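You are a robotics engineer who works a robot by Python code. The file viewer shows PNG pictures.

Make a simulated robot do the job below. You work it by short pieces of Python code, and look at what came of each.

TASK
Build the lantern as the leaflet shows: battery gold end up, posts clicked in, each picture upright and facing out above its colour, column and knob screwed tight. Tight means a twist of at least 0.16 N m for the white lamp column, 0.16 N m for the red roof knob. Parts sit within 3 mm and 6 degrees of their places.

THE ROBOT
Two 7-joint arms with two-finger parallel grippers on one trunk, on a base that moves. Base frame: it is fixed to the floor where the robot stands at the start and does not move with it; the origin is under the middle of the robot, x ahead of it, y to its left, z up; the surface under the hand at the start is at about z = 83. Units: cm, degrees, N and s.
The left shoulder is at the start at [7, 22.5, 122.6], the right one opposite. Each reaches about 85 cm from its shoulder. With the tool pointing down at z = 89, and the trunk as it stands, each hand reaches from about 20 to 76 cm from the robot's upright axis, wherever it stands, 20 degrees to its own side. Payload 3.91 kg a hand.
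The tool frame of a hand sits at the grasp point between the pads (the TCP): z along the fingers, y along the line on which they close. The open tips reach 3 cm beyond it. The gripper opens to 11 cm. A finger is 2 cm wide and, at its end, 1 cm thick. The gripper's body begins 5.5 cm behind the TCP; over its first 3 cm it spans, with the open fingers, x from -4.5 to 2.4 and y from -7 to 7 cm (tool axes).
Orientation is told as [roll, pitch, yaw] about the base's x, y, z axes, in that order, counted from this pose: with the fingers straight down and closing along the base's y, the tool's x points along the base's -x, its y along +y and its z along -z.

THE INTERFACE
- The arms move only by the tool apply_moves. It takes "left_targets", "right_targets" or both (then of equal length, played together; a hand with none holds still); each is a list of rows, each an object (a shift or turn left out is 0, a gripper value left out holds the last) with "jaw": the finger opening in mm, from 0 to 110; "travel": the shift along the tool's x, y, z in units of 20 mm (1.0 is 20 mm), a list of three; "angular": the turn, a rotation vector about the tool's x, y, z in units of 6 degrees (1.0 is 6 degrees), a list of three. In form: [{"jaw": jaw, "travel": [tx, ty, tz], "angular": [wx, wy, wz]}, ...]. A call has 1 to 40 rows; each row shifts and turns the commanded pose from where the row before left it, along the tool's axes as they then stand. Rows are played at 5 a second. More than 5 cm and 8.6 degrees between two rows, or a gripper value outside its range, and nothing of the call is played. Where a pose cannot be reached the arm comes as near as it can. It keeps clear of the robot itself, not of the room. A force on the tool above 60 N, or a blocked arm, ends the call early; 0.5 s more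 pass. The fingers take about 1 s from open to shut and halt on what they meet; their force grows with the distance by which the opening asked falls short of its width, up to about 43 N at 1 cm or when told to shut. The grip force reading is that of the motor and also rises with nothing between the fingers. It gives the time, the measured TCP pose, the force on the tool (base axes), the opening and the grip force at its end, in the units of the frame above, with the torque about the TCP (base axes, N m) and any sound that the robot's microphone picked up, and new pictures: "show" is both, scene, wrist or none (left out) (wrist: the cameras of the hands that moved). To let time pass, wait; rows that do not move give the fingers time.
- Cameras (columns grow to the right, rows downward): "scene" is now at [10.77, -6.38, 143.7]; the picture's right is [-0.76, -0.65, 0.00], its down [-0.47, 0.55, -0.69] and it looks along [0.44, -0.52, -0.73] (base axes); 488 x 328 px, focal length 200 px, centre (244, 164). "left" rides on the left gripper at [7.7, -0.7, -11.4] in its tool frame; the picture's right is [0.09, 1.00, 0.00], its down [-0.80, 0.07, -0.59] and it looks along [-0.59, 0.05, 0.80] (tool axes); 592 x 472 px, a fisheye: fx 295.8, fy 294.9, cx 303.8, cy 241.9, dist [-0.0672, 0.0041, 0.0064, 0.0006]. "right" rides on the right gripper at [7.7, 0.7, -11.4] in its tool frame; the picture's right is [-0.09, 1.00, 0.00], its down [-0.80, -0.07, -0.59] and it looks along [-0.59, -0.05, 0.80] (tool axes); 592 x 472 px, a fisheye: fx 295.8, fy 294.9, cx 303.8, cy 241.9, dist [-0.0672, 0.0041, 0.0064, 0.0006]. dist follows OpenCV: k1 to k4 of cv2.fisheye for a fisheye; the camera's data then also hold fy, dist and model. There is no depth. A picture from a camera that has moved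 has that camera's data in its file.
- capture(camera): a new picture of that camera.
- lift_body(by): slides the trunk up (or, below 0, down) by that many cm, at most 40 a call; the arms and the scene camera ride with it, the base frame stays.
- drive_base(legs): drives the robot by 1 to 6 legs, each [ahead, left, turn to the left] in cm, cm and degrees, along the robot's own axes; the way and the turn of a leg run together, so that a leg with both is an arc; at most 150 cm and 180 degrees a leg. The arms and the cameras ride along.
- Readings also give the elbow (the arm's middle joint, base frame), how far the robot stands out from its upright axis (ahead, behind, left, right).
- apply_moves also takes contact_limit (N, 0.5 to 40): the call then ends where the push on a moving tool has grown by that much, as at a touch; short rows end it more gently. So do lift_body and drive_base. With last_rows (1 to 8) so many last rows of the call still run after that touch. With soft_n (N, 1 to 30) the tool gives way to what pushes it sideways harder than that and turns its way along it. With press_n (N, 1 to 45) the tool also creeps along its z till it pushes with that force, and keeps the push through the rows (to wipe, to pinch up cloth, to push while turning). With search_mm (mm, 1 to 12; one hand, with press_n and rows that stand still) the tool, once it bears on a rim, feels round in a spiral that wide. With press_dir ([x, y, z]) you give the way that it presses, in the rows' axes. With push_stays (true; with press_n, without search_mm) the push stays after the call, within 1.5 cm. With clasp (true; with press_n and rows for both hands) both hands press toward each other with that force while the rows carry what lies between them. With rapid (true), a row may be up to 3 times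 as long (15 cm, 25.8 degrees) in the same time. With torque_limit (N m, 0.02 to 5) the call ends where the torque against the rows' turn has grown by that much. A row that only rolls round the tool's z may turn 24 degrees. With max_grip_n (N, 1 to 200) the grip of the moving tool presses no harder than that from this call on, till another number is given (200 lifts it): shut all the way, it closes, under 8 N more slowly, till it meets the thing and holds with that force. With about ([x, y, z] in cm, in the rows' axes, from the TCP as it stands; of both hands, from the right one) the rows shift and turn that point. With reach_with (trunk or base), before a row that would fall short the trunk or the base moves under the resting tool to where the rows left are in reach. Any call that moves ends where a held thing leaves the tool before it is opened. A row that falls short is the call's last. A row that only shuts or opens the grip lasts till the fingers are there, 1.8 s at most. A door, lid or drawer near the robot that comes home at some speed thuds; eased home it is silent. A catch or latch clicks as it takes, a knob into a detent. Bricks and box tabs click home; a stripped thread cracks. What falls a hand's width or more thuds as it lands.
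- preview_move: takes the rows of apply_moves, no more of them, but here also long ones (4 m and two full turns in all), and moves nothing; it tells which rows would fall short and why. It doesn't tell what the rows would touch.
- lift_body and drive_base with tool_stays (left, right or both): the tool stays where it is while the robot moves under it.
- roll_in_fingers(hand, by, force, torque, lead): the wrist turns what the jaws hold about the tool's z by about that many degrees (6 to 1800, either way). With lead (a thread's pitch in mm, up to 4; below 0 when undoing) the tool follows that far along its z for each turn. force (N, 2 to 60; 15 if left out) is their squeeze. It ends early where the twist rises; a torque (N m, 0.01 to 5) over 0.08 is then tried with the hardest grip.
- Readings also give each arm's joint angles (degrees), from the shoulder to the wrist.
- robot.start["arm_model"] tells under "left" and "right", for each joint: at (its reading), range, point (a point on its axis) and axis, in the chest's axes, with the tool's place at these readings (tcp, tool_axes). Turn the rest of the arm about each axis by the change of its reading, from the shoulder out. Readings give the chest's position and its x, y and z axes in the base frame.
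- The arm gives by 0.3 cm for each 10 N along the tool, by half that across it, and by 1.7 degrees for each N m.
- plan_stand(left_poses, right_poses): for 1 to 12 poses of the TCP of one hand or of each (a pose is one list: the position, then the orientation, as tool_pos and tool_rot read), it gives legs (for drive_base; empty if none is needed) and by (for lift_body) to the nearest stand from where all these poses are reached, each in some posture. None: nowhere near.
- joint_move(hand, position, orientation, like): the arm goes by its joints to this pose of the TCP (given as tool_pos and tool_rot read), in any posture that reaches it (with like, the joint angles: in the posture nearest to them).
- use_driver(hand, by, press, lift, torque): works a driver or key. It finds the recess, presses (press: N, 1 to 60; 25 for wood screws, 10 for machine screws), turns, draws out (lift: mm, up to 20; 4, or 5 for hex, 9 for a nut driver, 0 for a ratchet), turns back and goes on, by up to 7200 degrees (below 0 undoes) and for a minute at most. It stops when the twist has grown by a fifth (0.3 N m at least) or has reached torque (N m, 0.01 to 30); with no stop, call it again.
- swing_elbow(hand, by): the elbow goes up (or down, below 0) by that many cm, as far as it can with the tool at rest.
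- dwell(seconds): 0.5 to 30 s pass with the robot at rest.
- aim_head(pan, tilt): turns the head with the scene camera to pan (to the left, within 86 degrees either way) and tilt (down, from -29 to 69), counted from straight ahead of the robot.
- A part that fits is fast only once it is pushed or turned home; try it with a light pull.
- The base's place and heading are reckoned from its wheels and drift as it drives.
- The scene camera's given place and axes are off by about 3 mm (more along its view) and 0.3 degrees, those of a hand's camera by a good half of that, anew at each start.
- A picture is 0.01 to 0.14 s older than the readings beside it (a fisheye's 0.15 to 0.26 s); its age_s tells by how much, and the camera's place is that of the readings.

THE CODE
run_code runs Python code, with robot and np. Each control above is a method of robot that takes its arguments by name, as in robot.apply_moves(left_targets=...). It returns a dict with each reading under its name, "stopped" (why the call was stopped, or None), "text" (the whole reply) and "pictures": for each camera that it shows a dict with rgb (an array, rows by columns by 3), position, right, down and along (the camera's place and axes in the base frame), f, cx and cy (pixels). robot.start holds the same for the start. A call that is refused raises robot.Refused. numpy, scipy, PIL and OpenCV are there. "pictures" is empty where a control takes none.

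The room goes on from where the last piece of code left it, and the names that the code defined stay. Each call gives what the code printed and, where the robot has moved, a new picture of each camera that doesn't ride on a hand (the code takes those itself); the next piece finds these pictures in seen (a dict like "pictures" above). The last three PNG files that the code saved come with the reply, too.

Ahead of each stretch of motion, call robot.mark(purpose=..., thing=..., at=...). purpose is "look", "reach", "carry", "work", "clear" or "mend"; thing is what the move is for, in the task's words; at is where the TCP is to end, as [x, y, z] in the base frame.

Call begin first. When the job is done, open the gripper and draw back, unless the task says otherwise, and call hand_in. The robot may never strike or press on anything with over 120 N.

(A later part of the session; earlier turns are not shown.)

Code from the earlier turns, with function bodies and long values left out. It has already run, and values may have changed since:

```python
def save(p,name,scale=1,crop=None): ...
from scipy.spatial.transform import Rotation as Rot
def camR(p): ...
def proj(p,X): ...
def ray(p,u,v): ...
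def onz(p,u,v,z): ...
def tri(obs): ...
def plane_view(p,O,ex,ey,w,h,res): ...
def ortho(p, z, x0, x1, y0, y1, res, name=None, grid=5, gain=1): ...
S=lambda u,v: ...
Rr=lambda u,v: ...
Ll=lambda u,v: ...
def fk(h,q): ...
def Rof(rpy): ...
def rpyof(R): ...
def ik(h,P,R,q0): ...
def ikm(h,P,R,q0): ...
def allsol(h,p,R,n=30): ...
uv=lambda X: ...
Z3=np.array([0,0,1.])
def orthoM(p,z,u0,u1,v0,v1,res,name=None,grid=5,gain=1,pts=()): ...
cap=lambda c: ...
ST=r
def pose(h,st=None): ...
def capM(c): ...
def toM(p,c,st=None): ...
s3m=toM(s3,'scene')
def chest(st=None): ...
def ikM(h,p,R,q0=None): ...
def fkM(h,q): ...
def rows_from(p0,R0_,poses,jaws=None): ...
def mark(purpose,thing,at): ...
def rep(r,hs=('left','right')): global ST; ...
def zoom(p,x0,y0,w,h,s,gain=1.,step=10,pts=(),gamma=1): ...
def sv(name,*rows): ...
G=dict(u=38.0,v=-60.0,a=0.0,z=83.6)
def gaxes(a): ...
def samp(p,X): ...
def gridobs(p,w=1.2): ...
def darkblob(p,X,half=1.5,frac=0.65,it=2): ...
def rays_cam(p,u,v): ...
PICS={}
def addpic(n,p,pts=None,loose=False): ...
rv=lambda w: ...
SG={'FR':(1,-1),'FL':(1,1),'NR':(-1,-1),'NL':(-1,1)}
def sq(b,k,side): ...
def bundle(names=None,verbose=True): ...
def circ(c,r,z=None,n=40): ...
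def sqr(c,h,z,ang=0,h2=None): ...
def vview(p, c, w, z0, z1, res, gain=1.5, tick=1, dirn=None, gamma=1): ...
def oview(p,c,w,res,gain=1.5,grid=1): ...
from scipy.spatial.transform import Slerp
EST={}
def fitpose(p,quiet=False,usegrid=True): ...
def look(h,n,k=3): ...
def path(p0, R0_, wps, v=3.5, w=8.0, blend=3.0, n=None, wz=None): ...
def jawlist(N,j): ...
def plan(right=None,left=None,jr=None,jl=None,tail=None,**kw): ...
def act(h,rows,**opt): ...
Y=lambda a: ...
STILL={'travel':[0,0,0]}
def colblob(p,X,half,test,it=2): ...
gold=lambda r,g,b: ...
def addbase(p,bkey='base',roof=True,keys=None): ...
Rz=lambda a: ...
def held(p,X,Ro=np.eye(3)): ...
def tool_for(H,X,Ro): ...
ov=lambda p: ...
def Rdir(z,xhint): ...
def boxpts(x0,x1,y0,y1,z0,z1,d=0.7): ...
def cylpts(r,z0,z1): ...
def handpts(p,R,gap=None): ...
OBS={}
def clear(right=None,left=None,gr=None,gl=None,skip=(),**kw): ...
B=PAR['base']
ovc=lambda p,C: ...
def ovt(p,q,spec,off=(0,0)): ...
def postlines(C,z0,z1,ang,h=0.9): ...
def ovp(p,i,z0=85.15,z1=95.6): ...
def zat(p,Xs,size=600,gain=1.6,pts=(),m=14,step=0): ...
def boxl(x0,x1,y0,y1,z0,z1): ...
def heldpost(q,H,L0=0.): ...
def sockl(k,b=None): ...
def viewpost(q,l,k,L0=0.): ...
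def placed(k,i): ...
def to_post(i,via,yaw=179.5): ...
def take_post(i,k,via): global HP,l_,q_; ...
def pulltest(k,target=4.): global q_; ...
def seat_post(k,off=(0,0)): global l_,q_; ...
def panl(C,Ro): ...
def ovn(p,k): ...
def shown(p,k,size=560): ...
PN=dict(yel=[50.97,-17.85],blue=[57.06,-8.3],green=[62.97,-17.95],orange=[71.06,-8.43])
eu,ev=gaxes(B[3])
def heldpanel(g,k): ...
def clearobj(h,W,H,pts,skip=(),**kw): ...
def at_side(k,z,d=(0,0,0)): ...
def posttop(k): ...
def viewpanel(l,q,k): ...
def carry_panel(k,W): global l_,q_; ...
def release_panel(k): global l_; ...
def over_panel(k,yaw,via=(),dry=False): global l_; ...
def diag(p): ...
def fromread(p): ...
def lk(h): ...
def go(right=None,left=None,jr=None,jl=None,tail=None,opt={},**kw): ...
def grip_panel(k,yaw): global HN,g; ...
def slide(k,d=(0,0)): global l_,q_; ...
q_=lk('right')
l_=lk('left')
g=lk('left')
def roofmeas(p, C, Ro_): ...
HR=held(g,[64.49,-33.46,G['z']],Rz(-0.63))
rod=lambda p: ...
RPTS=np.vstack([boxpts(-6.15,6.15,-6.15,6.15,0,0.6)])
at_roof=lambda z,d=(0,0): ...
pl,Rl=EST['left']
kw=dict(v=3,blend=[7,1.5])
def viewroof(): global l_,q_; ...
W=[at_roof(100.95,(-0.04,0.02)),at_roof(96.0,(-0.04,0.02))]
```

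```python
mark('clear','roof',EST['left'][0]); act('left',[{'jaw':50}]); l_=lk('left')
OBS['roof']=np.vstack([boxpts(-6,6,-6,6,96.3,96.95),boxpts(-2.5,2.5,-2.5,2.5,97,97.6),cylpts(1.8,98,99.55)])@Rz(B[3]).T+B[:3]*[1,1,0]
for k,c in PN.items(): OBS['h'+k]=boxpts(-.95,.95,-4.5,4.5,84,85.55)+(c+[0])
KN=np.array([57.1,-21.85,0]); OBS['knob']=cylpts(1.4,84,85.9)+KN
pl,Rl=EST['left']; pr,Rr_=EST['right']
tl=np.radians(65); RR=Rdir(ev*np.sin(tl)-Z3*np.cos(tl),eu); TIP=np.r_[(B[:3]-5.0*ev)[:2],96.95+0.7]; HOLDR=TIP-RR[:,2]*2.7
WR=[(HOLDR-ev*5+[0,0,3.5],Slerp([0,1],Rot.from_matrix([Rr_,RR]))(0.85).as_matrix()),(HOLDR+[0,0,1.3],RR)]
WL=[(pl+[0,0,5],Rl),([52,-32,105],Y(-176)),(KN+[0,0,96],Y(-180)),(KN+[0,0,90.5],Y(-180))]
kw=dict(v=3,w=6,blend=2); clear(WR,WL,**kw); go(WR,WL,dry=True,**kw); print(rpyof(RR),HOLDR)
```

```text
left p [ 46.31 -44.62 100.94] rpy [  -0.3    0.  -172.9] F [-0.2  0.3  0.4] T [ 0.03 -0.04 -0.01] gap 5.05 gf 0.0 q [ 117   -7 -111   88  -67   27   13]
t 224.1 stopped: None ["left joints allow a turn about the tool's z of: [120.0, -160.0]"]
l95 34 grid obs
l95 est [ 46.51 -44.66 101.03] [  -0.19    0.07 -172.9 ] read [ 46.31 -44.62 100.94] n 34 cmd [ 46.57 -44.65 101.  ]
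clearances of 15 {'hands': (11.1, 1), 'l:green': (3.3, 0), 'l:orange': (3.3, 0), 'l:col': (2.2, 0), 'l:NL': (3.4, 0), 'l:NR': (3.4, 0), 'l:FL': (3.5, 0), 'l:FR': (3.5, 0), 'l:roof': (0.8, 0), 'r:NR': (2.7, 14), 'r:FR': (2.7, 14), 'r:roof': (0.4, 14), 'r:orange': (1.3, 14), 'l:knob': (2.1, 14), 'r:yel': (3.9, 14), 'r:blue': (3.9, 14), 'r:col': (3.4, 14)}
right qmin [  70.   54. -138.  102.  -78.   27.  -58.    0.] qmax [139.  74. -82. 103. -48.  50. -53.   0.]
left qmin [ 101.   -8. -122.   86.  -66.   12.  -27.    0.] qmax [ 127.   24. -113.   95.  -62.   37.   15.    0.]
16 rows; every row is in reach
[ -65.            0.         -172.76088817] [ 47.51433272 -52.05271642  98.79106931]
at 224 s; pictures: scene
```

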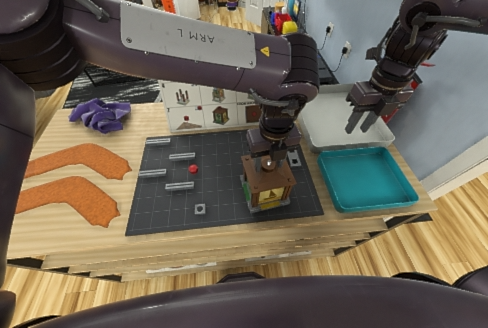

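```python
mark('reach','red roof knob',WL[-1][0]); go(WR,WL,jr=3,jl=[(0.4,44)],**kw)
l_=lk('left'); q_=lk('right'); diag(l_)
ovk=lambda p,C:[proj(p,circ(C,1.4,C[2])),proj(p,circ(C,1.4,C[2]+1.6)),proj(p,circ(C,1.3,C[2]+1.9))]
KN[2]=G['z']
sv('a.png',[zat(p,[KN,KN+[0,0,2]],420,1.5,ovk(p,KN),m) for p,m in ((l_,30),(PICS['l68'],24),(PICS['l81'],24))]); save(q_,'b.png',2)
```

```text
16 rows; every row is in reach
right p [ 47.41 -51.88  99.93] rpy [ -65.1   -0.2 -172.7] F [0.  0.  0.2] T [0. 0. 0.] gap 0.29 gf 0.0 q [  98   72 -117  106  -32   53  -46]
left p [ 56.96 -22.04  90.3 ] rpy [   0.3   -0.3 -179.6] F [ 1.1 -1.  -0.4] T [ 0.04 -0.03  0.  ] gap 4.4 gf 0.1 q [ 106   22 -127   88  -60   16  -23]
t 228.3 stopped: None ["left joints allow a turn about the tool's z of: [160.0, -200.0]", "right joints allow a turn about the tool's z of: [230.0, -130.0]"]
l96 35 grid obs
l96 est [ 57.15 -21.97  90.27] [   0.3    -0.25 -179.72] read [ 56.96 -22.04  90.3 ] n 35 cmd [ 57.1  -21.85  90.5 ]
r97 15 grid obs
r97 est [ 47.53 -51.86 100.01] [ -65.06   -0.12 -172.88] read [ 47.41 -51.88  99.93] n 14 cmd [ 47.51 -52.05 100.09]
cam-tcp [ 56.92 -21.94  90.27] read [ 56.96 -22.04  90.3 ] est [ 57.15 -21.97  90.27] grid rms mm 0.14
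at 228 s; pictures: scene, a.png, b.png
```

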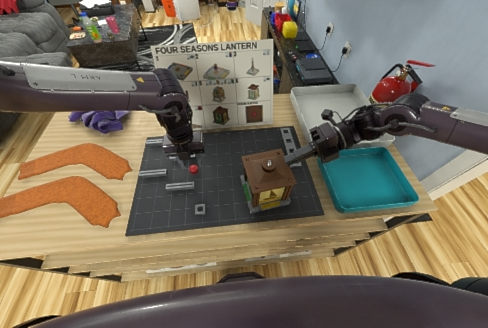

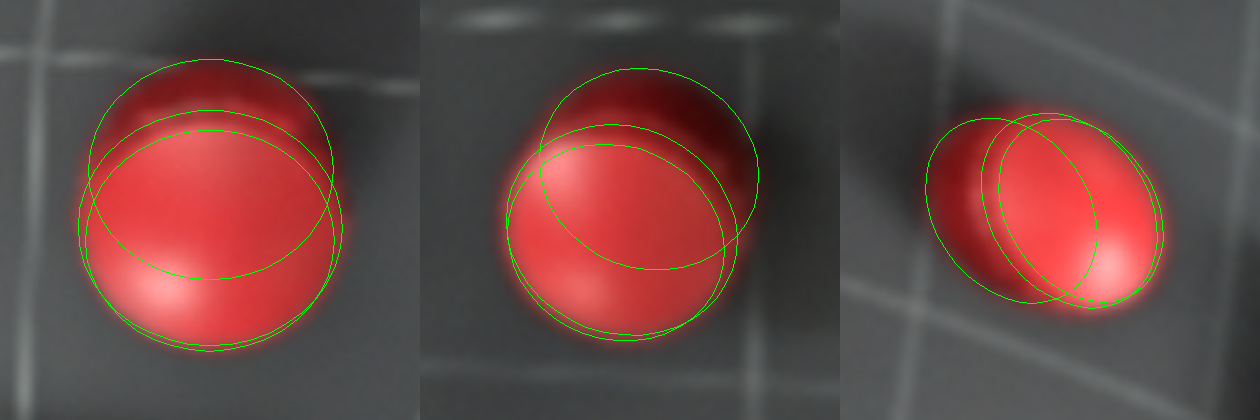

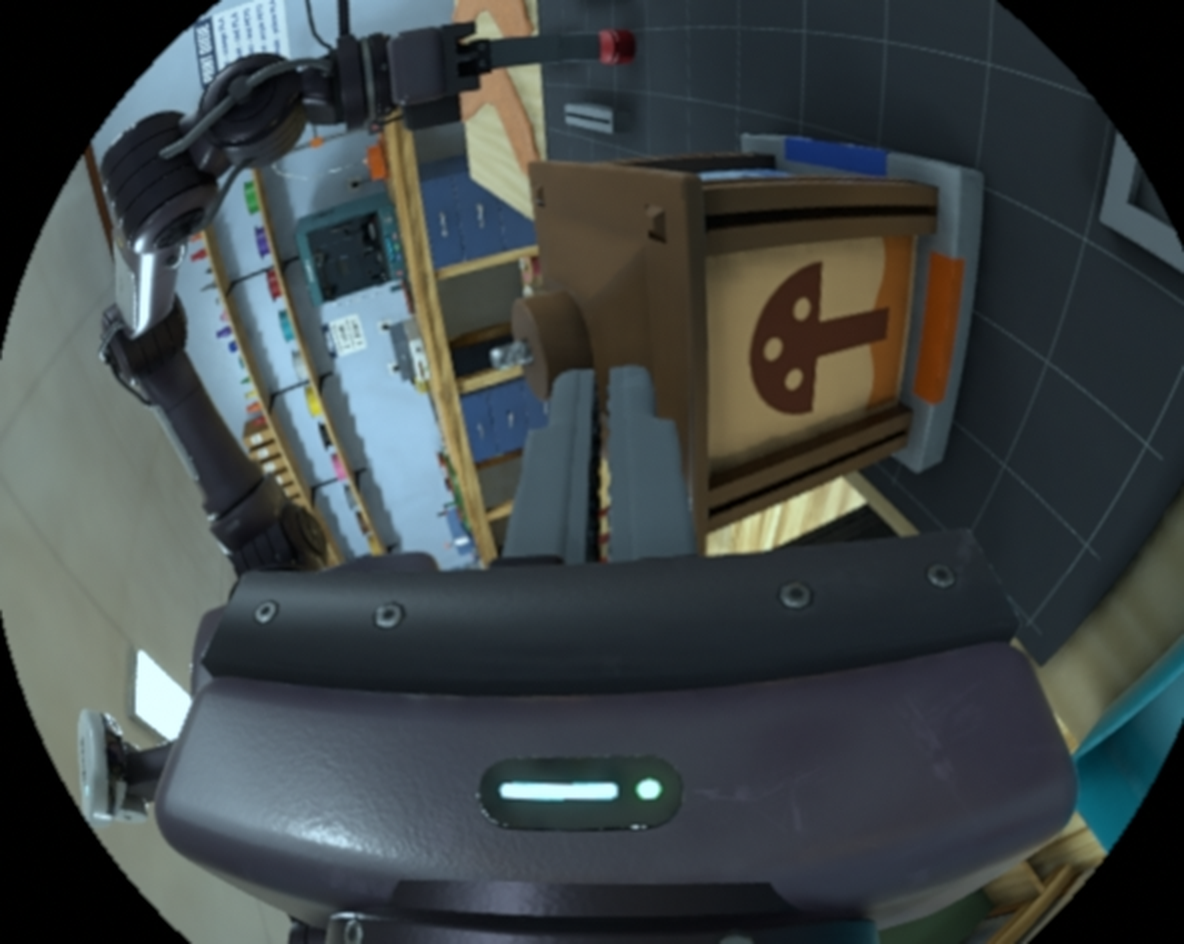

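```python
pr,Rr_=EST['right']; dn=list(map(float,Rr_.T@[0,0,-1]))
mark('work','roof',HOLDR)
act('right',rows_from(pr,Rr_,[(pr+[0,-0.05,-0.45],Rr_),(pr+[0,-0.1,-0.9],Rr_)])+[STILL]*3,press_n=12,press_dir=dn,push_stays=True)
l_=lk('left')
KN=np.array([57.1,-21.87,G['z']]); TP=np.r_[KN[:2],87.05]; mark('reach','red roof knob',TP)
go(left=[(TP,Y(-180))],v=1.6,tail={'left':[{'jaw':0}]},opt=dict(max_grip_n=30))
g=lk('left'); q_=lk('right'); diag(g); rep(ST,('right',))
sv('a.png',[zat(p,[KN,KN+[0,0,2]],560,1.5,ovk(p,KN),m) for p,m in ((g,36),(q_,16))])
```

```text
right p [ 47.39 -52.17  99.06] rpy [ -65.8    0.1 -172.5] F [-0.4 -1.3 12.1] T [0.23 0.09 0.03] gap 0.12 gf 0.1 q [  96   72 -117  104  -30   54  -47]
t 229.6 stopped: None ["right joints allow a turn about the tool's z of: [230.0, -130.0]"]
l98 36 grid obs
l98 est [ 57.21 -22.06  90.24] [   0.3    -0.25 -179.76] read [ 56.99 -22.03  90.26] n 36 cmd [ 57.15 -21.97  90.27]
5 rows; every row is in reach
left p [ 56.76 -21.56  87.1 ] rpy [ -0.5   0.1 179.8] F [1.  0.5 1.2] T [-0.02 -0.02 -0.04] gap 2.6 gf 28.2 q [ 101   22 -125   86  -60   12  -25]
t 231.9 stopped: None ["left joints allow a turn about the tool's z of: [160.0, -210.0]"]
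l99 24 grid obs
l99 est [ 57.1  -21.76  87.15] [ -0.29   0.13 179.75] read [ 56.76 -21.56  87.1 ] n 24 cmd [ 57.1  -21.87  87.05]
r100 14 grid obs
r100 est [ 47.52 -52.01  99.06] [ -65.73    0.3  -172.76] read [ 47.38 -52.16  99.07] n 14 cmd [ 47.53 -51.86 100.01]
cam-tcp [ 56.94 -21.69  87.3 ] read [ 56.76 -21.56  87.1 ] est [ 57.1  -21.76  87.15] grid rms mm 0.13
right p [ 47.38 -52.16  99.07] rpy [ -65.7    0.1 -172.5] F [ 0.3 -0.6 12.6] T [0.26 0.08 0.02] gap 0.12 gf 0.0 q [  96   72 -117  105  -30   54  -47]
t 231.9 stopped: None ["left joints allow a turn about the tool's z of: [160.0, -210.0]"]
at 232 s; pictures: scene, a.png
```

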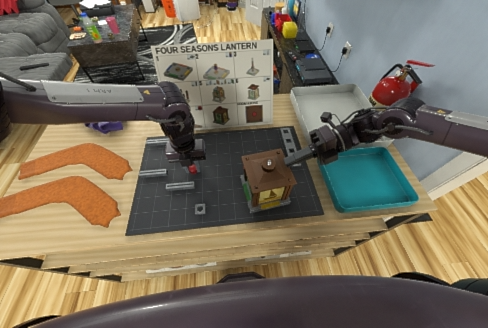

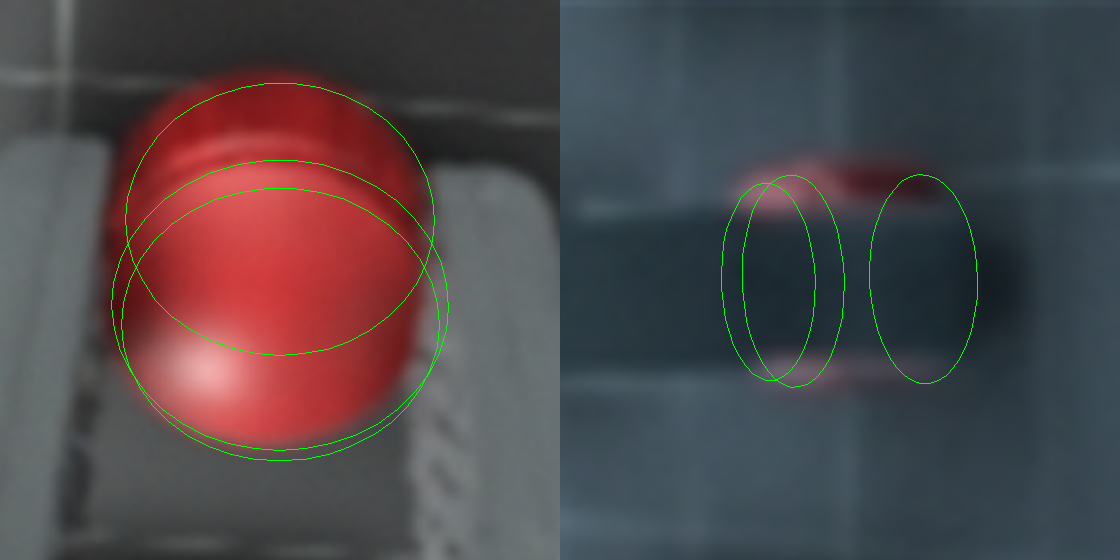

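```python
HK=held(g,[57.22,-21.78,G['z']]); print(HK[0])
at_knob=lambda z,a=0,d=(0,0):tool_for(HK,[B[0]+d[0],B[1]+d[1],z],Rz(a))
pl,Rl=EST['left']; AK=60
W=[(pl+[-0.5,-1,17],Rz(15)@Rl),at_knob(103.6,AK-5),at_knob(101.3,AK)]
kw=dict(v=3,w=7,blend=[8,1.5]); clear(left=W,skip=('knob',),**kw); clearobj('left',W,HK,cylpts(1.4,0,2),('knob',),**kw)
mark('carry','red roof knob',W[-1][0]); go(left=W,tail={'left':[STILL,STILL]},**kw)
def viewknob():
    global l_,q_,CK
    l_=lk('left'); q_=lk('right'); diag(l_); CK=l_['ep']+l_['eR']@HK[0]; print('knob off',(CK-B[:3]*[1,1,0]).round(2)); rep(ST,('right',))
    ov_=lambda p:ovk(p,CK)+[proj(p,circ(B,1.8,99.55)),proj(p,circ(B,.3,100.7))]
    bb=[np.r_[B[:2],98],CK+[0,0,2]]
    sv('a.png',[zat(l_,bb,560,1.5,(),32),vview(q_,B,2.8,98,103.61,100,1.8)[:560,:560]],[zat(p,bb,560,1.6,ov_(p),32) for p in (l_,q_)])
viewknob()
```

```text
[0.11452184 0.03670154 3.20933961]
clearances of 17 {'hands': (3.4, 16), 'l:roof': (2.1, 16), 'l:col': (1.3, 16)}
left qmin [  97.   -9. -124.   83.  -67.    9.  -28.    0.] qmax [ 128.   23. -114.   94.  -62.   39.   67.    0.]
held clear {'hyel': (3.9, 1), 'hgreen': (3.4, 0), 'col': (1.2, 39), 'roof': (1.8, 39)}
19 rows; every row is in reach
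left p [ 46.23 -44.76 104.59] rpy [  -0.4    0.  -120.4] F [-0.   0.4 -0.1] T [-0.    0.03  0.01] gap 2.59 gf 28.3 q [ 120   -7 -108   87  -69   32   65]
t 235.8 stopped: None ["left joints allow a turn about the tool's z of: [130.0, -110.0]"]
l101 30 grid obs
l101 est [ 46.41 -44.7  104.56] [  -0.22    0.08 -120.39] read [ 46.23 -44.76 104.59] n 30 cmd [ 46.5  -44.76 104.51]
r102 18 grid obs
r102 est [ 47.51 -52.    99.06] [ -65.72    0.3  -172.78] read [ 47.38 -52.16  99.07] n 18 cmd [ 47.52 -52.01  99.06]
cam-tcp [ 46.3  -44.72 104.65] read [ 46.23 -44.76 104.59] est [ 46.41 -44.7  104.56] grid rms mm 0.24
knob off [ -0.08   0.05 101.35]
right p [ 47.38 -52.16  99.07] rpy [ -65.7    0.1 -172.5] F [ 0.4 -0.9 12.1] T [0.21 0.06 0.06] gap 0.17 gf 0.1 q [  96   72 -117  105  -30   54  -47]
t 235.8 stopped: None ["left joints allow a turn about the tool's z of: [130.0, -110.0]"]
at 236 s; pictures: scene, a.png
```

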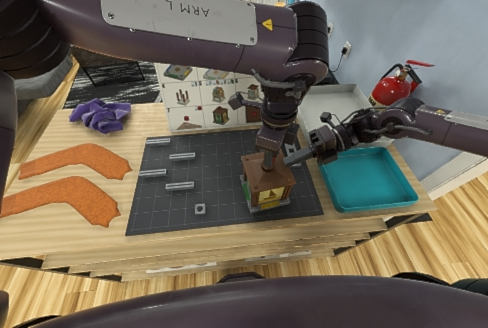

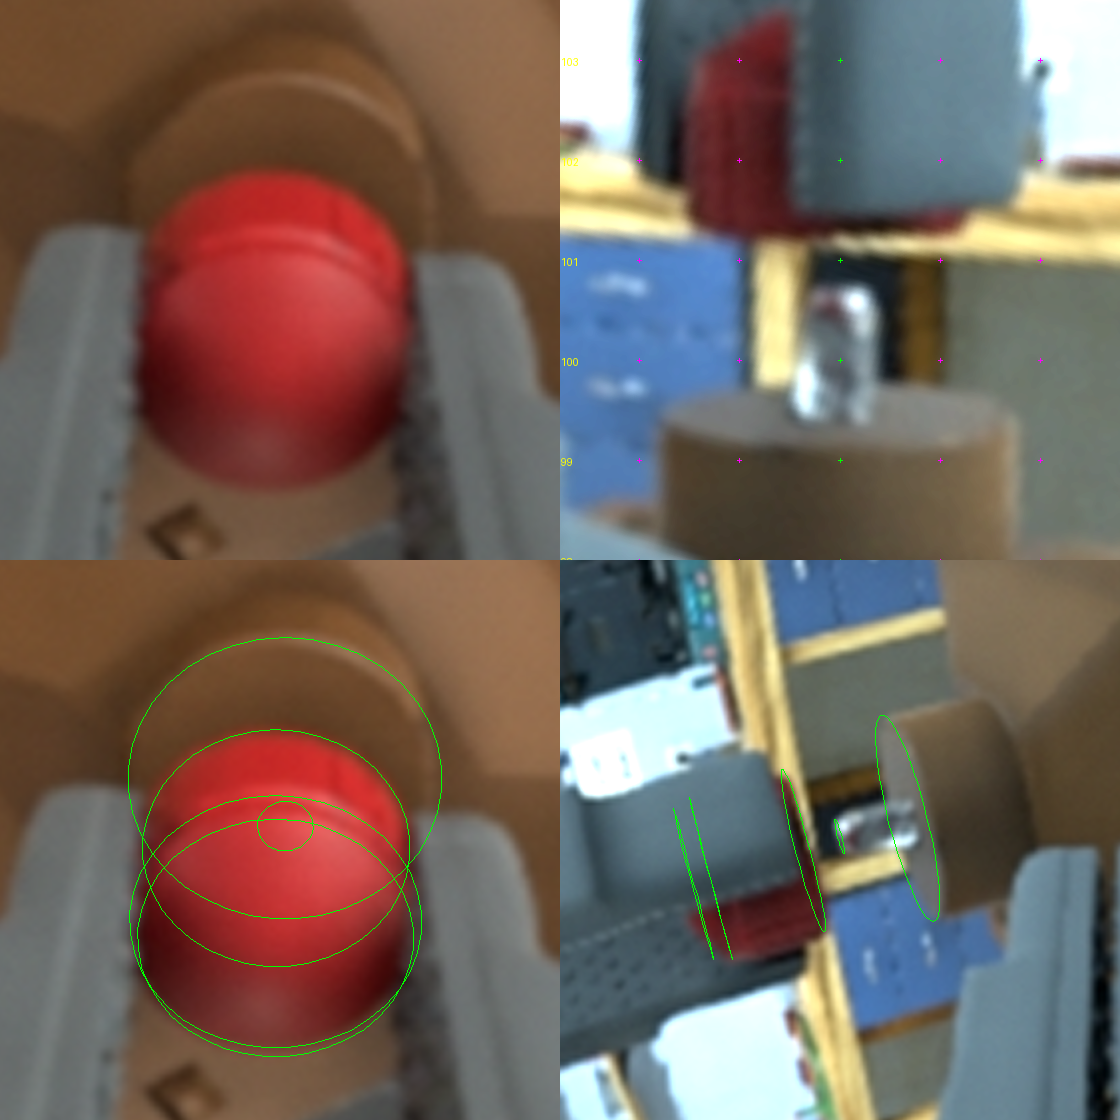

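```python
HK=(np.array([0.075,0,3.25]),HK[1])
W=[at_knob(100.95,AK,(-0.03,0)),at_knob(99.5,AK,(-0.03,0))]
mark('carry','red roof knob',W[-1][0]); go(left=W,v=0.3,blend=0.1,opt=dict(contact_limit=4)); viewknob()
```

```text
8 rows; every row is in reach
left p [ 46.56 -44.93 103.02] rpy [  -0.4    0.  -119.8] F [ 0.3 -0.2 -1.4] T [ 0.03 -0.01  0.01] gap 2.59 gf 28.2 q [ 119   -7 -109   87  -69   30   65]
t 237.8 stopped: stopped in row 8 (left hand): the force on the tool changed by as much as was asked; the commanded pose now lies on the row's line, as far along as the tool got ["left joints allow a turn about the tool's z of: [130.0, -110.0]", "stopped in row 8 (left hand): the force on the tool changed by as much as was asked; the commanded pose now lies on the row's line, as far along as the tool got"]
l103 29 grid obs
l103 est [ 46.57 -44.78 103.08] [  -0.32    0.2  -119.95] read [ 46.56 -44.93 103.02] n 29 cmd [ 46.56 -44.93 103.02]
r104 18 grid obs
r104 est [ 47.52 -51.99  99.05] [ -65.75    0.29 -172.75] read [ 47.39 -52.15  99.06] n 18 cmd [ 47.51 -52.    99.06]
cam-tcp [ 46.49 -44.83 103.1 ] read [ 46.56 -44.93 103.02] est [ 46.57 -44.78 103.08] grid rms mm 0.18
knob off [ 0.02 -0.03 99.83]
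right p [ 47.39 -52.15  99.06] rpy [ -65.7    0.1 -172.5] F [-1.  -1.4 12.5] T [0.26 0.06 0.02] gap 0.15 gf 0.0 q [  96   72 -117  105  -30   54  -47]
t 237.8 stopped: stopped in row 8 (left hand): the force on the tool changed by as much as was asked; the commanded pose now lies on the row's line, as far along as the tool got ["left joints allow a turn about the tool's z of: [130.0, -110.0]", "stopped in row 8 (left hand): the force on the tool changed by as much as was asked; the commanded pose now lies on the row's line, as far along as the tool got"]
at 238 s; pictures: scene, a.png
```

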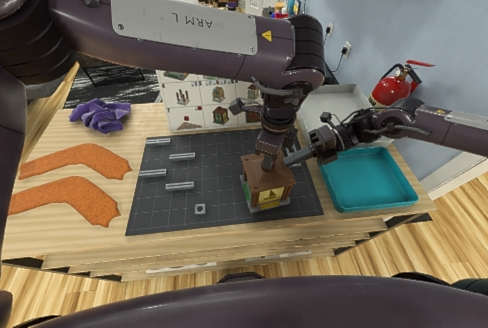

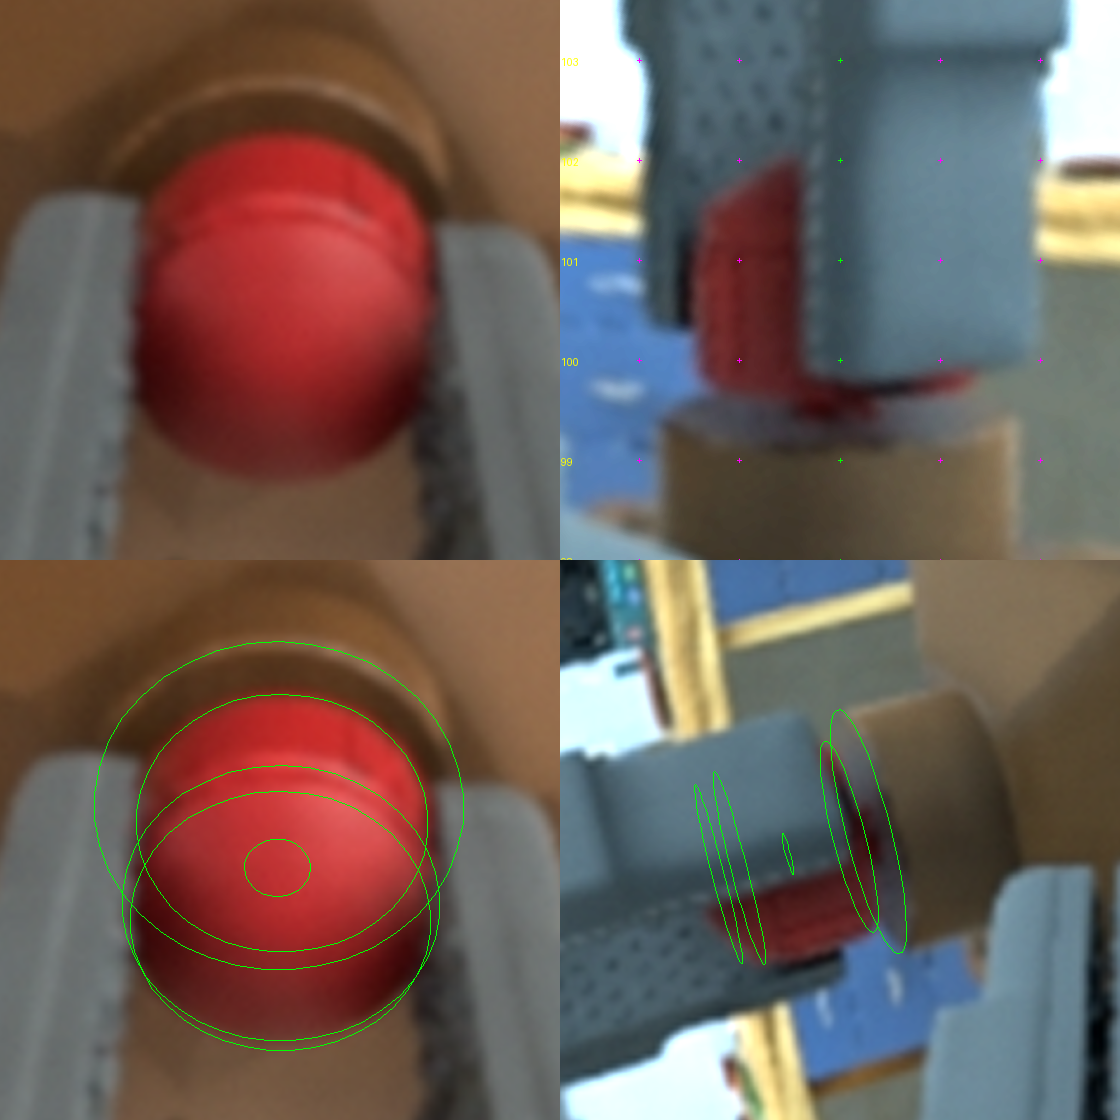

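```python
mark('work','red roof knob',[B[0],B[1],102.75])
act('left',[STILL]*3,press_n=3)
r=robot.roll_in_fingers(hand='left',by=900,force=20,torque=0.24,lead=1.8); rep(r); viewknob()
```

```text
left p [ 46.54 -44.91 103.01] rpy [  -0.3    0.1 -119.9] F [ 2.8 -2.1  3.4] T [0.02 0.02 0.01] gap 2.59 gf 28.8 q [ 119   -7 -109   87  -69   30   65]
t 238.7 stopped: None ["left joints allow a turn about the tool's z of: [130.0, -110.0]"]
left p [ 46.58 -44.66 103.02] rpy [  -0.5    0.4 -119.4] F [-0.3  0.3  0.4] T [-0.01  0.04  0.02] gap 4.09 gf 0.2 q [ 110   -6 -100   83  -81   21   60]
right p [ 47.38 -52.13  99.06] rpy [ -65.7    0.1 -172.5] F [ 0.1 -0.4 11.7] T [0.26 0.1  0.03] gap 0.15 gf 0.1 q [  96   72 -117  105  -30   54  -47]
t 281.8 stopped: None ['fingers rolled: 900.0', 'strokes: 8']
l105 30 grid obs
l105 est [ 46.66 -44.61 102.9 ] [  -0.34    0.34 -119.49] read [ 46.58 -44.66 103.02] n 30 cmd [ 46.57 -44.78 103.08]
r106 18 grid obs
r106 est [ 47.51 -51.98  99.05] [ -65.74    0.32 -172.79] read [ 47.38 -52.13  99.06] n 18 cmd [ 47.52 -51.99  99.05]
cam-tcp [ 46.56 -44.68 102.87] read [ 46.58 -44.66 103.02] est [ 46.66 -44.61 102.9 ] grid rms mm 0.21
knob off [ 0.12  0.15 99.65]
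right p [ 47.38 -52.13  99.06] rpy [ -65.7    0.1 -172.5] F [ 0.1 -0.4 11.7] T [0.26 0.1  0.03] gap 0.15 gf 0.1 q [  96   72 -117  105  -30   54  -47]
t 281.8 stopped: None ['fingers rolled: 900.0', 'strokes: 8']
at 282 s; pictures: scene, a.png
```

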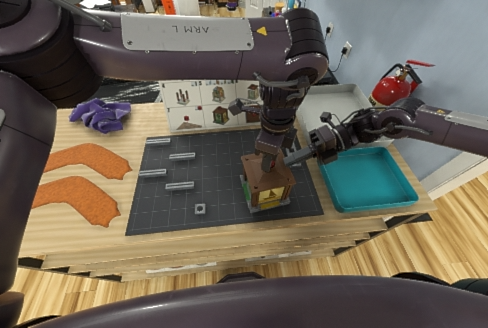

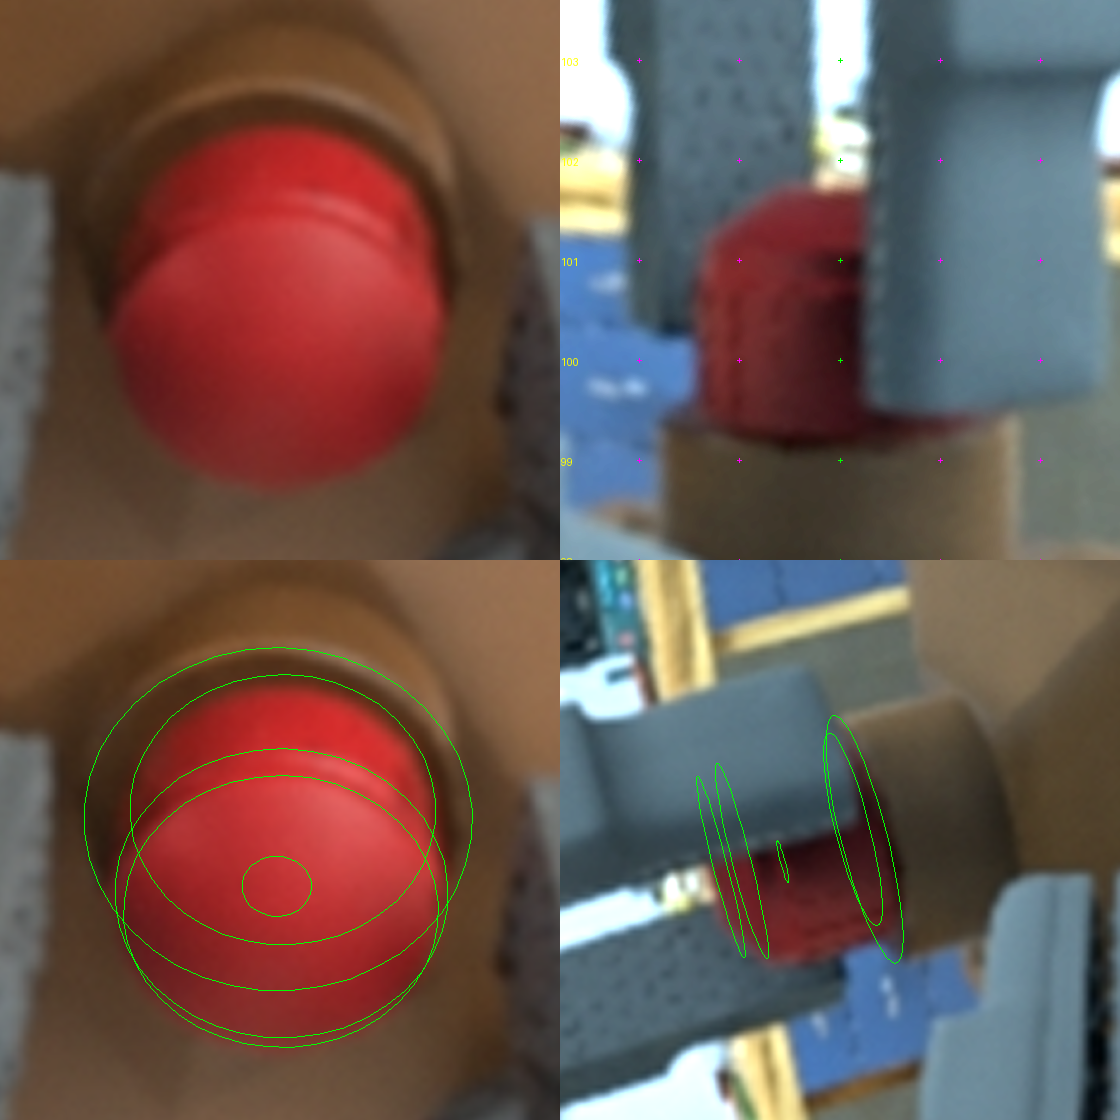

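```python
qa=q_
r=robot.roll_in_fingers(hand='left',by=360,force=20,torque=0.24,lead=1.5); rep(r); viewknob()
sv('b.png',[vview(p,B,2.2,98.5,102.5,100,2.2) for p in (PICS['r104'],qa,q_)])
```

```text
left p [ 46.51 -44.67 102.84] rpy [  -0.5    0.7 -106.1] F [-0.5  1.3 -0.1] T [0.02 0.01 0.04] gap 4.09 gf 0.0 q [108  -6 -98  82 -83  19  72]
right p [ 47.38 -52.13  99.06] rpy [ -65.7    0.1 -172.5] F [-0.  -0.5 12.1] T [0.3  0.09 0.05] gap 0.15 gf 0.1 q [  96   72 -117  105  -30   54  -47]
t 300.6 stopped: the twist at the wrist rose to the torque asked for ['fingers rolled: 228.0', 'strokes: 4', 'stopped: the twist at the wrist rose to the torque asked for']
l107 32 grid obs
l107 est [ 46.65 -44.6  102.82] [  -0.23    0.67 -106.38] read [ 46.51 -44.67 102.84] n 32 cmd [ 46.66 -44.61 102.9 ]
r108 17 grid obs
r108 est [ 47.51 -51.97  99.05] [ -65.75    0.31 -172.79] read [ 47.38 -52.13  99.06] n 17 cmd [ 47.51 -51.98  99.05]
cam-tcp [ 46.55 -44.51 102.75] read [ 46.51 -44.67 102.84] est [ 46.65 -44.6  102.82] grid rms mm 0.2
knob off [ 0.1   0.17 99.57]
right p [ 47.38 -52.13  99.06] rpy [ -65.7    0.1 -172.5] F [-0.  -0.5 12.1] T [0.3  0.09 0.05] gap 0.15 gf 0.1 q [  96   72 -117  105  -30   54  -47]
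t 300.6 stopped: the twist at the wrist rose to the torque asked for ['fingers rolled: 228.0', 'strokes: 4', 'stopped: the twist at the wrist rose to the torque asked for']
at 301 s; pictures: scene, a.png, b.png
```

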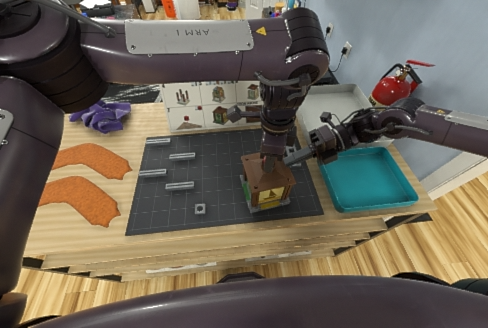

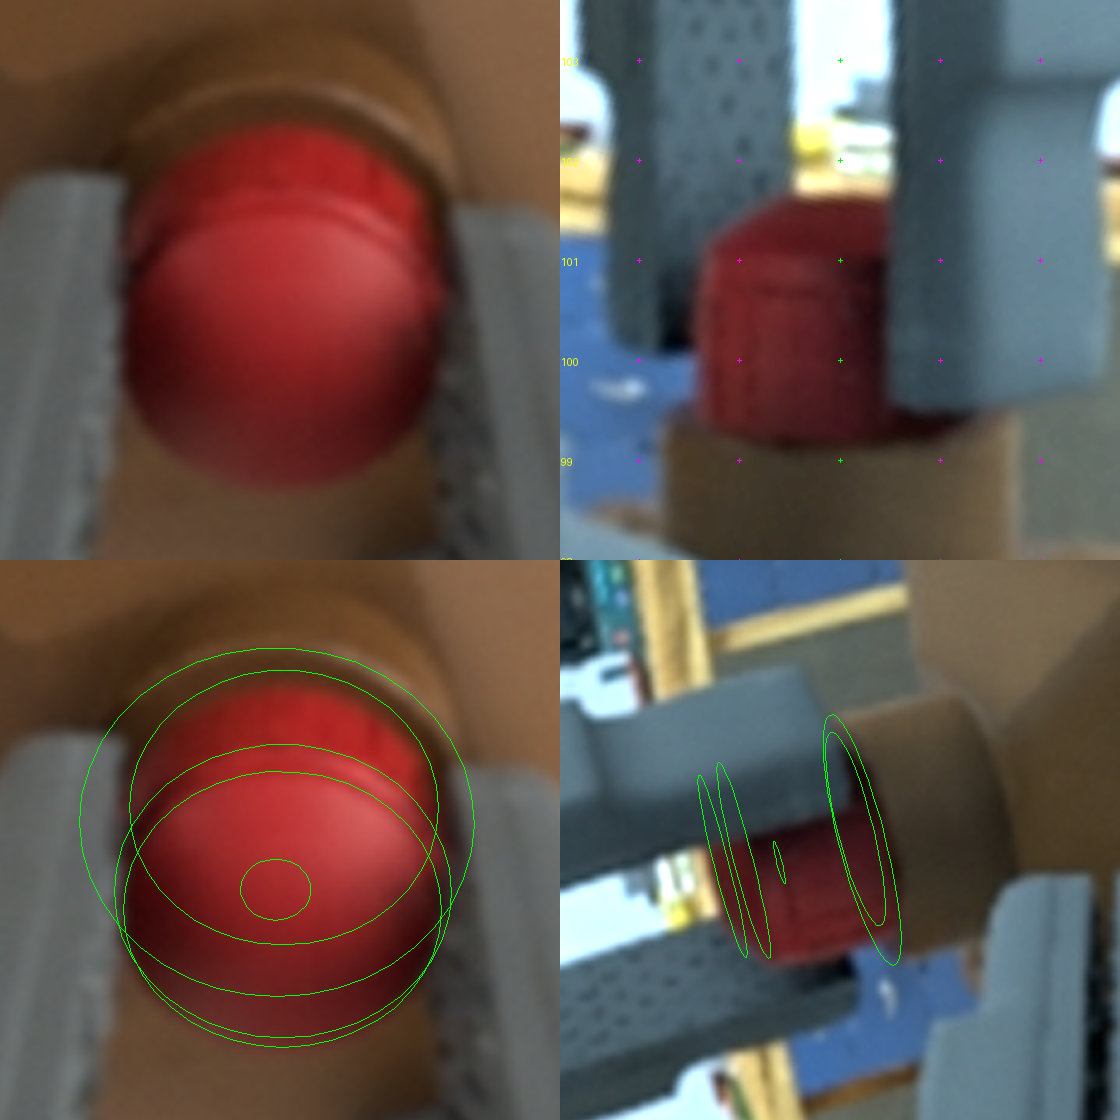

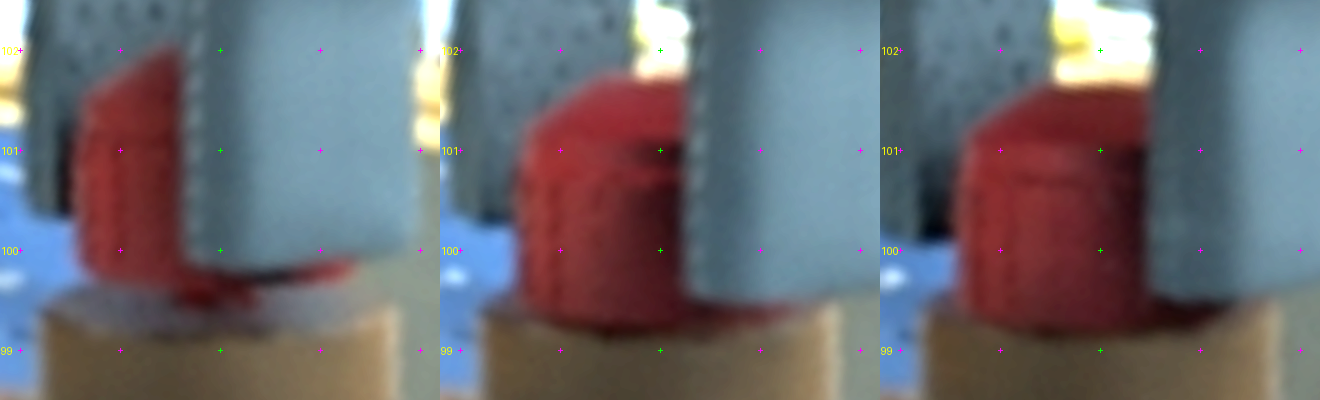

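```python
pl,Rl=EST['left']; pr,Rr_=EST['right']
WL=[(pl+[0,0,5.5],Rl),([48,-24,110],Y(-106))]
WR=[(pr+[0,0,3]-ev*1.5,Rr_),(pr+[0,0,7]-ev*13,Rr_)]
kw=dict(v=3,blend=2); clear(WR,WL,**kw)
mark('clear','lantern',WL[-1][0]); go(WR,WL,jr=[(0.6,70)],jl=[(0.5,70)],tail={'left':[STILL,STILL]},**kw)
l_=lk('left'); q_=lk('right'); s9=capM('scene')
save(l_,'a.png',2); save(q_,'b.png',2); sv('c.png',[zoom(s9,120,100,230,140,5,1,0)],[zoom(s3m,120,100,230,140,5,1,0)])
```

```text
clearances of 11 {'hands': (3.3, 0), 'r:blue': (3.9, 0), 'r:orange': (1.6, 0), 'r:NR': (2.7, 0), 'r:FR': (2.7, 0), 'r:roof': (0.6, 0), 'l:col': (1.7, 0), 'l:roof': (1.5, 0)}
right qmin [  71.   72. -120.   85.  -67.   52.  -76.    0.] qmax [110.  75. -83. 102. -43.  72. -54.   0.]
left qmin [ 124.   -9. -122.   86.  -67.   35.   65.    0.] qmax [ 138.   26. -114.  111.  -62.   41.   81.    0.]
13 rows; every row is in reach
right p [ 49.09 -64.92 105.58] rpy [ -65.4   -0.2 -172.6] F [-0.1  0.2  0.5] T [-0.02 -0.01 -0.03] gap 6.98 gf 0.0 q [ 115   73 -126   88  -63   72  -73]
left p [ 47.95 -24.05 110.01] rpy [  -0.2    0.2 -106.1] F [-0.1 -0.   0.9] T [ 0.   -0.01 -0.01] gap 6.98 gf 0.1 q [ 136   27 -120  112  -70   35   65]
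t 303.8 stopped: None ["left joints allow a turn about the tool's z of: [250.0, -110.0]", "right joints allow a turn about the tool's z of: [250.0, -110.0]"]
l109 66 grid obs
l109 est [ 48.   -23.95 110.05] [  -0.14    0.27 -106.13] read [ 47.95 -24.05 110.01] n 66 cmd [ 48. -24. 110.]
r110 24 grid obs
r110 est [ 49.16 -64.86 105.72] [ -65.27   -0.07 -172.75] read [ 49.09 -64.92 105.58] n 24 cmd [ 49.15 -64.87 106.05]
at 304 s; pictures: scene, a.png, b.png, c.png
```

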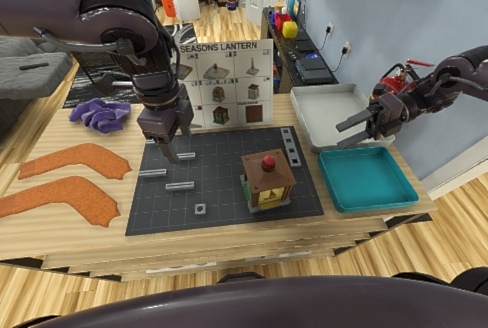

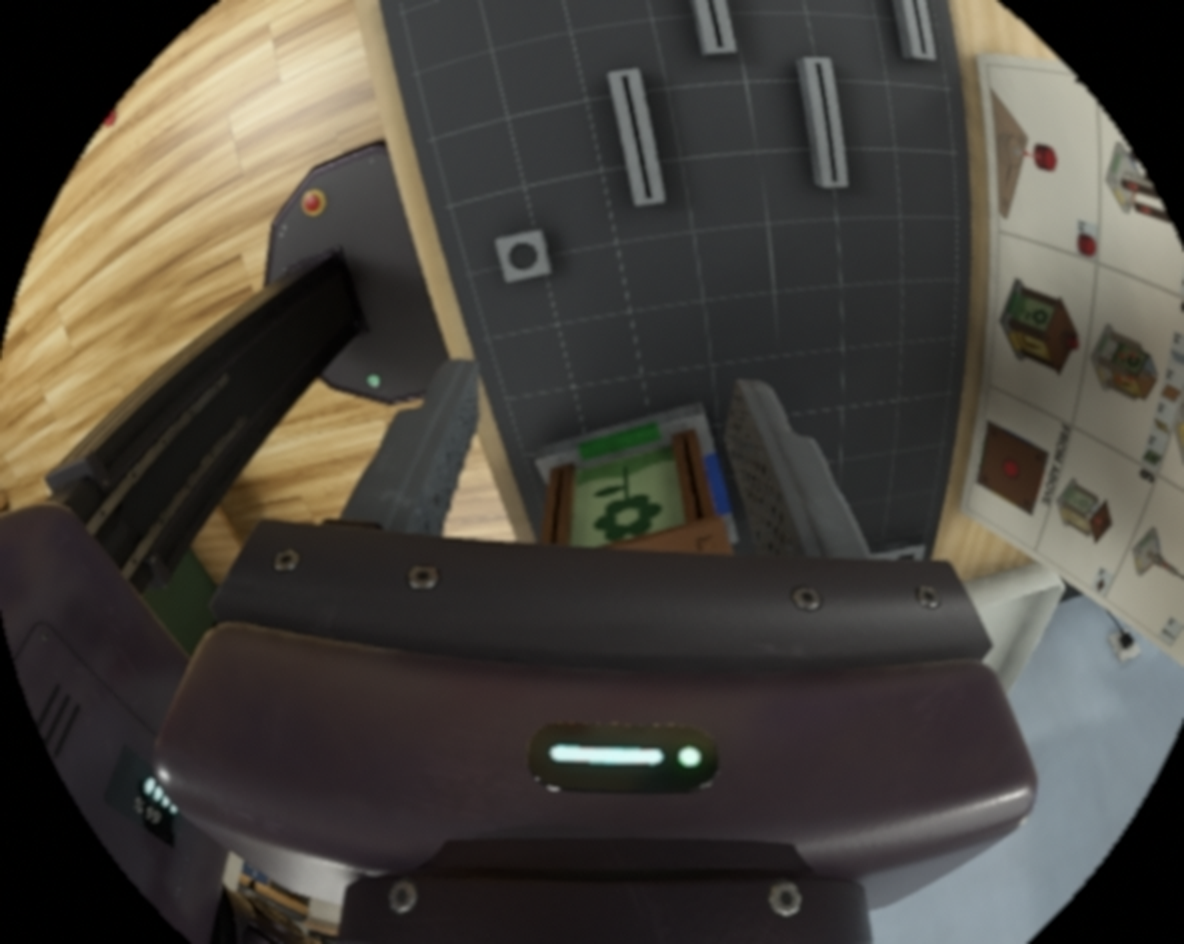

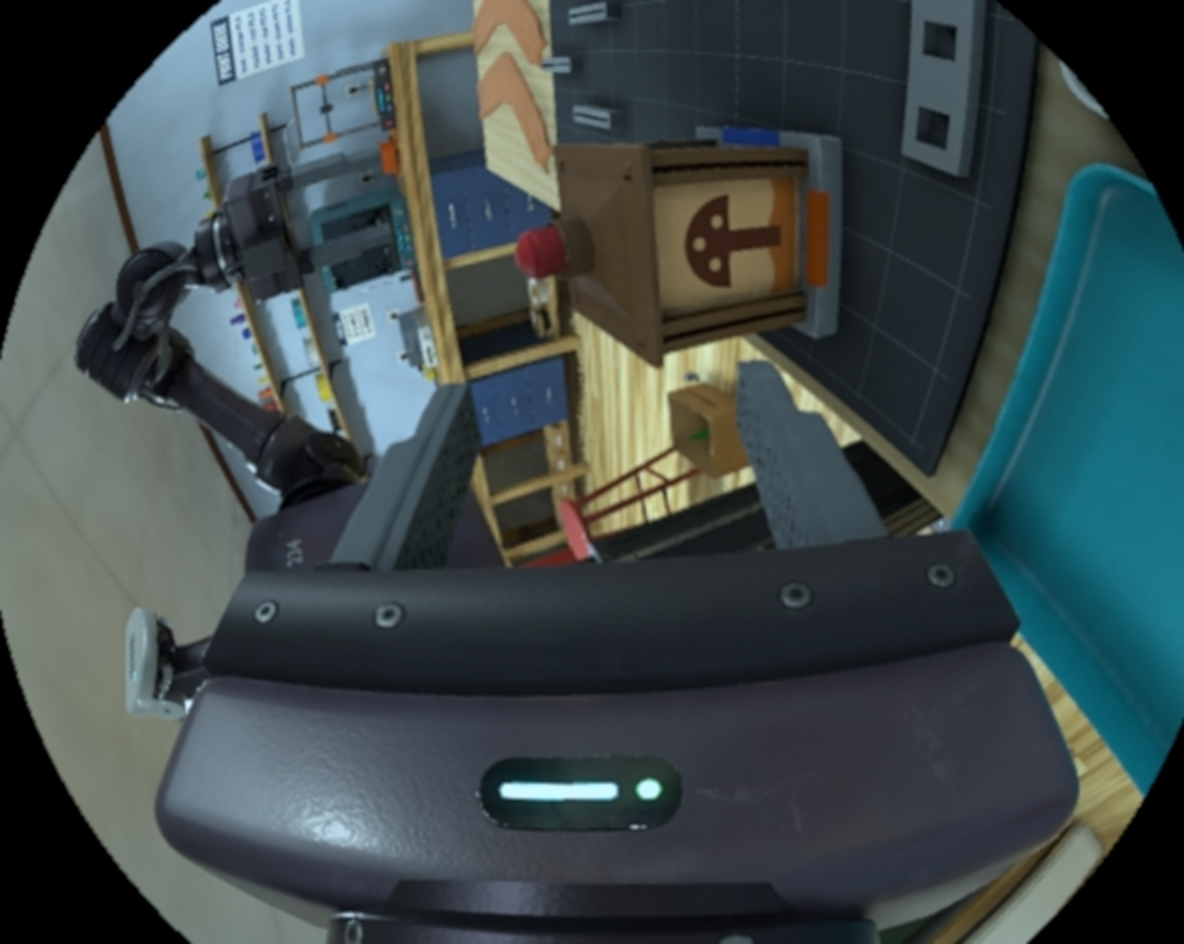

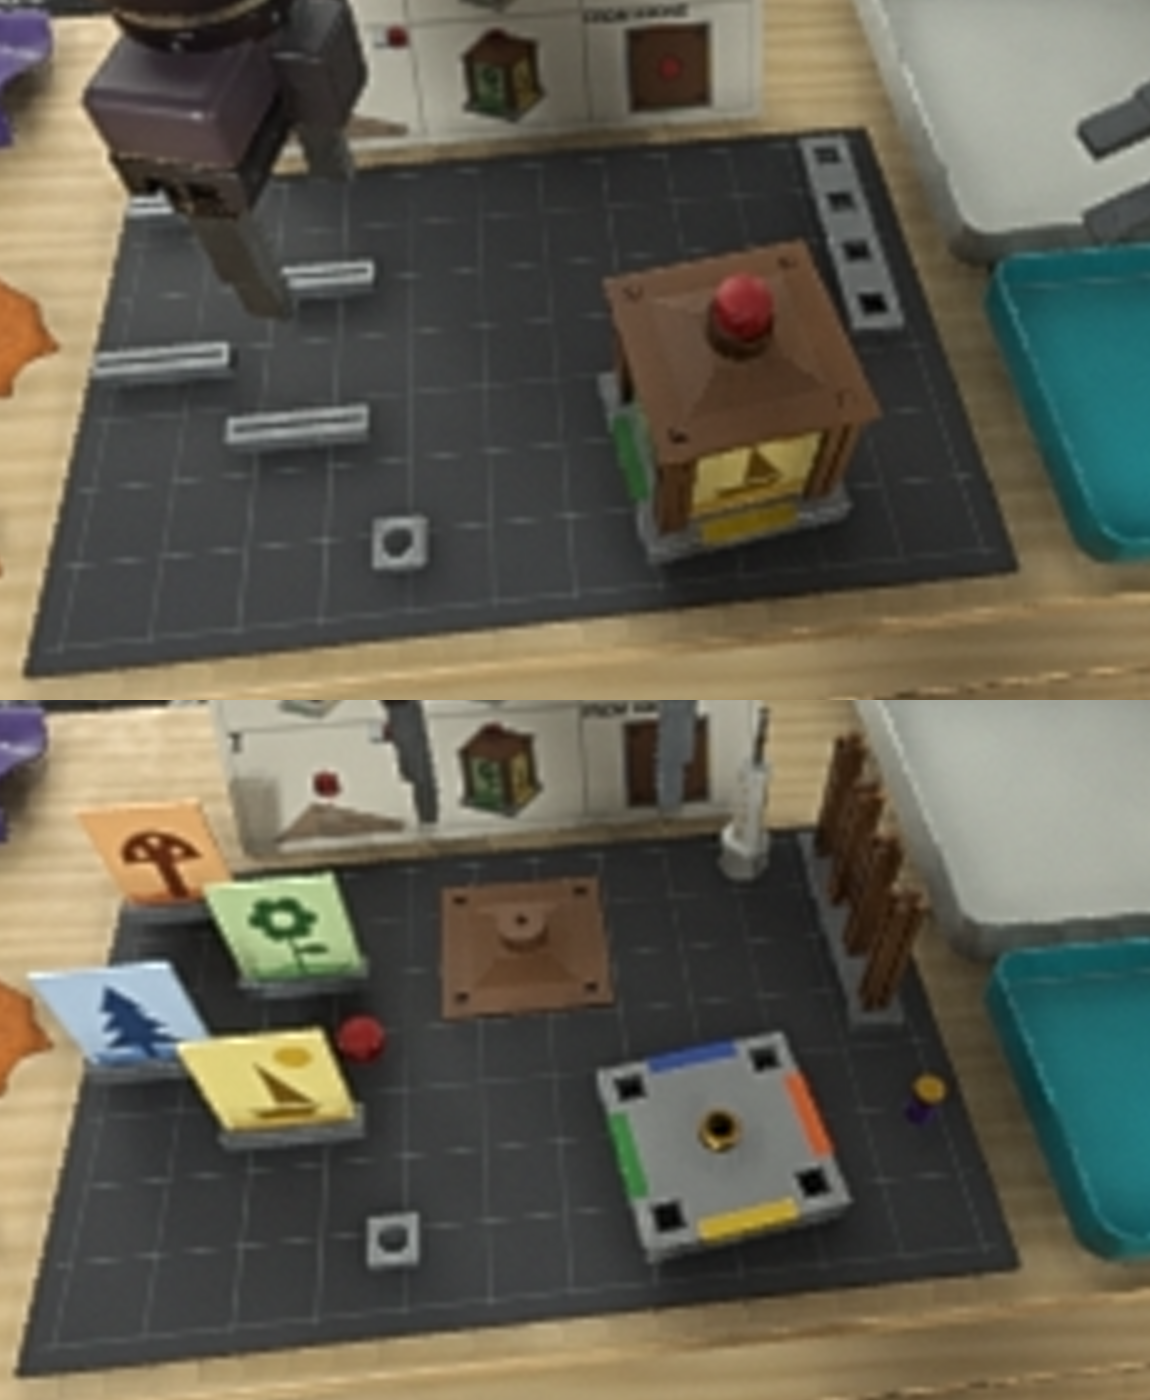

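```python
ims=[]
for p,n in ((s9,-eu),(l_,ev),(PICS['l85'],eu),(q_,-ev)):
    ims.append(vview(p,B[:3]+4.75*n,7,83,103,22,1.4,100,-n))
sv('a.png',ims)
sv('b.png',[vview(PICS['r97'],B[:3]-5.5*ev,7,83,100,45,1.6,1,ev)])
```

```text
at 304 s; pictures: a.png, b.png
```

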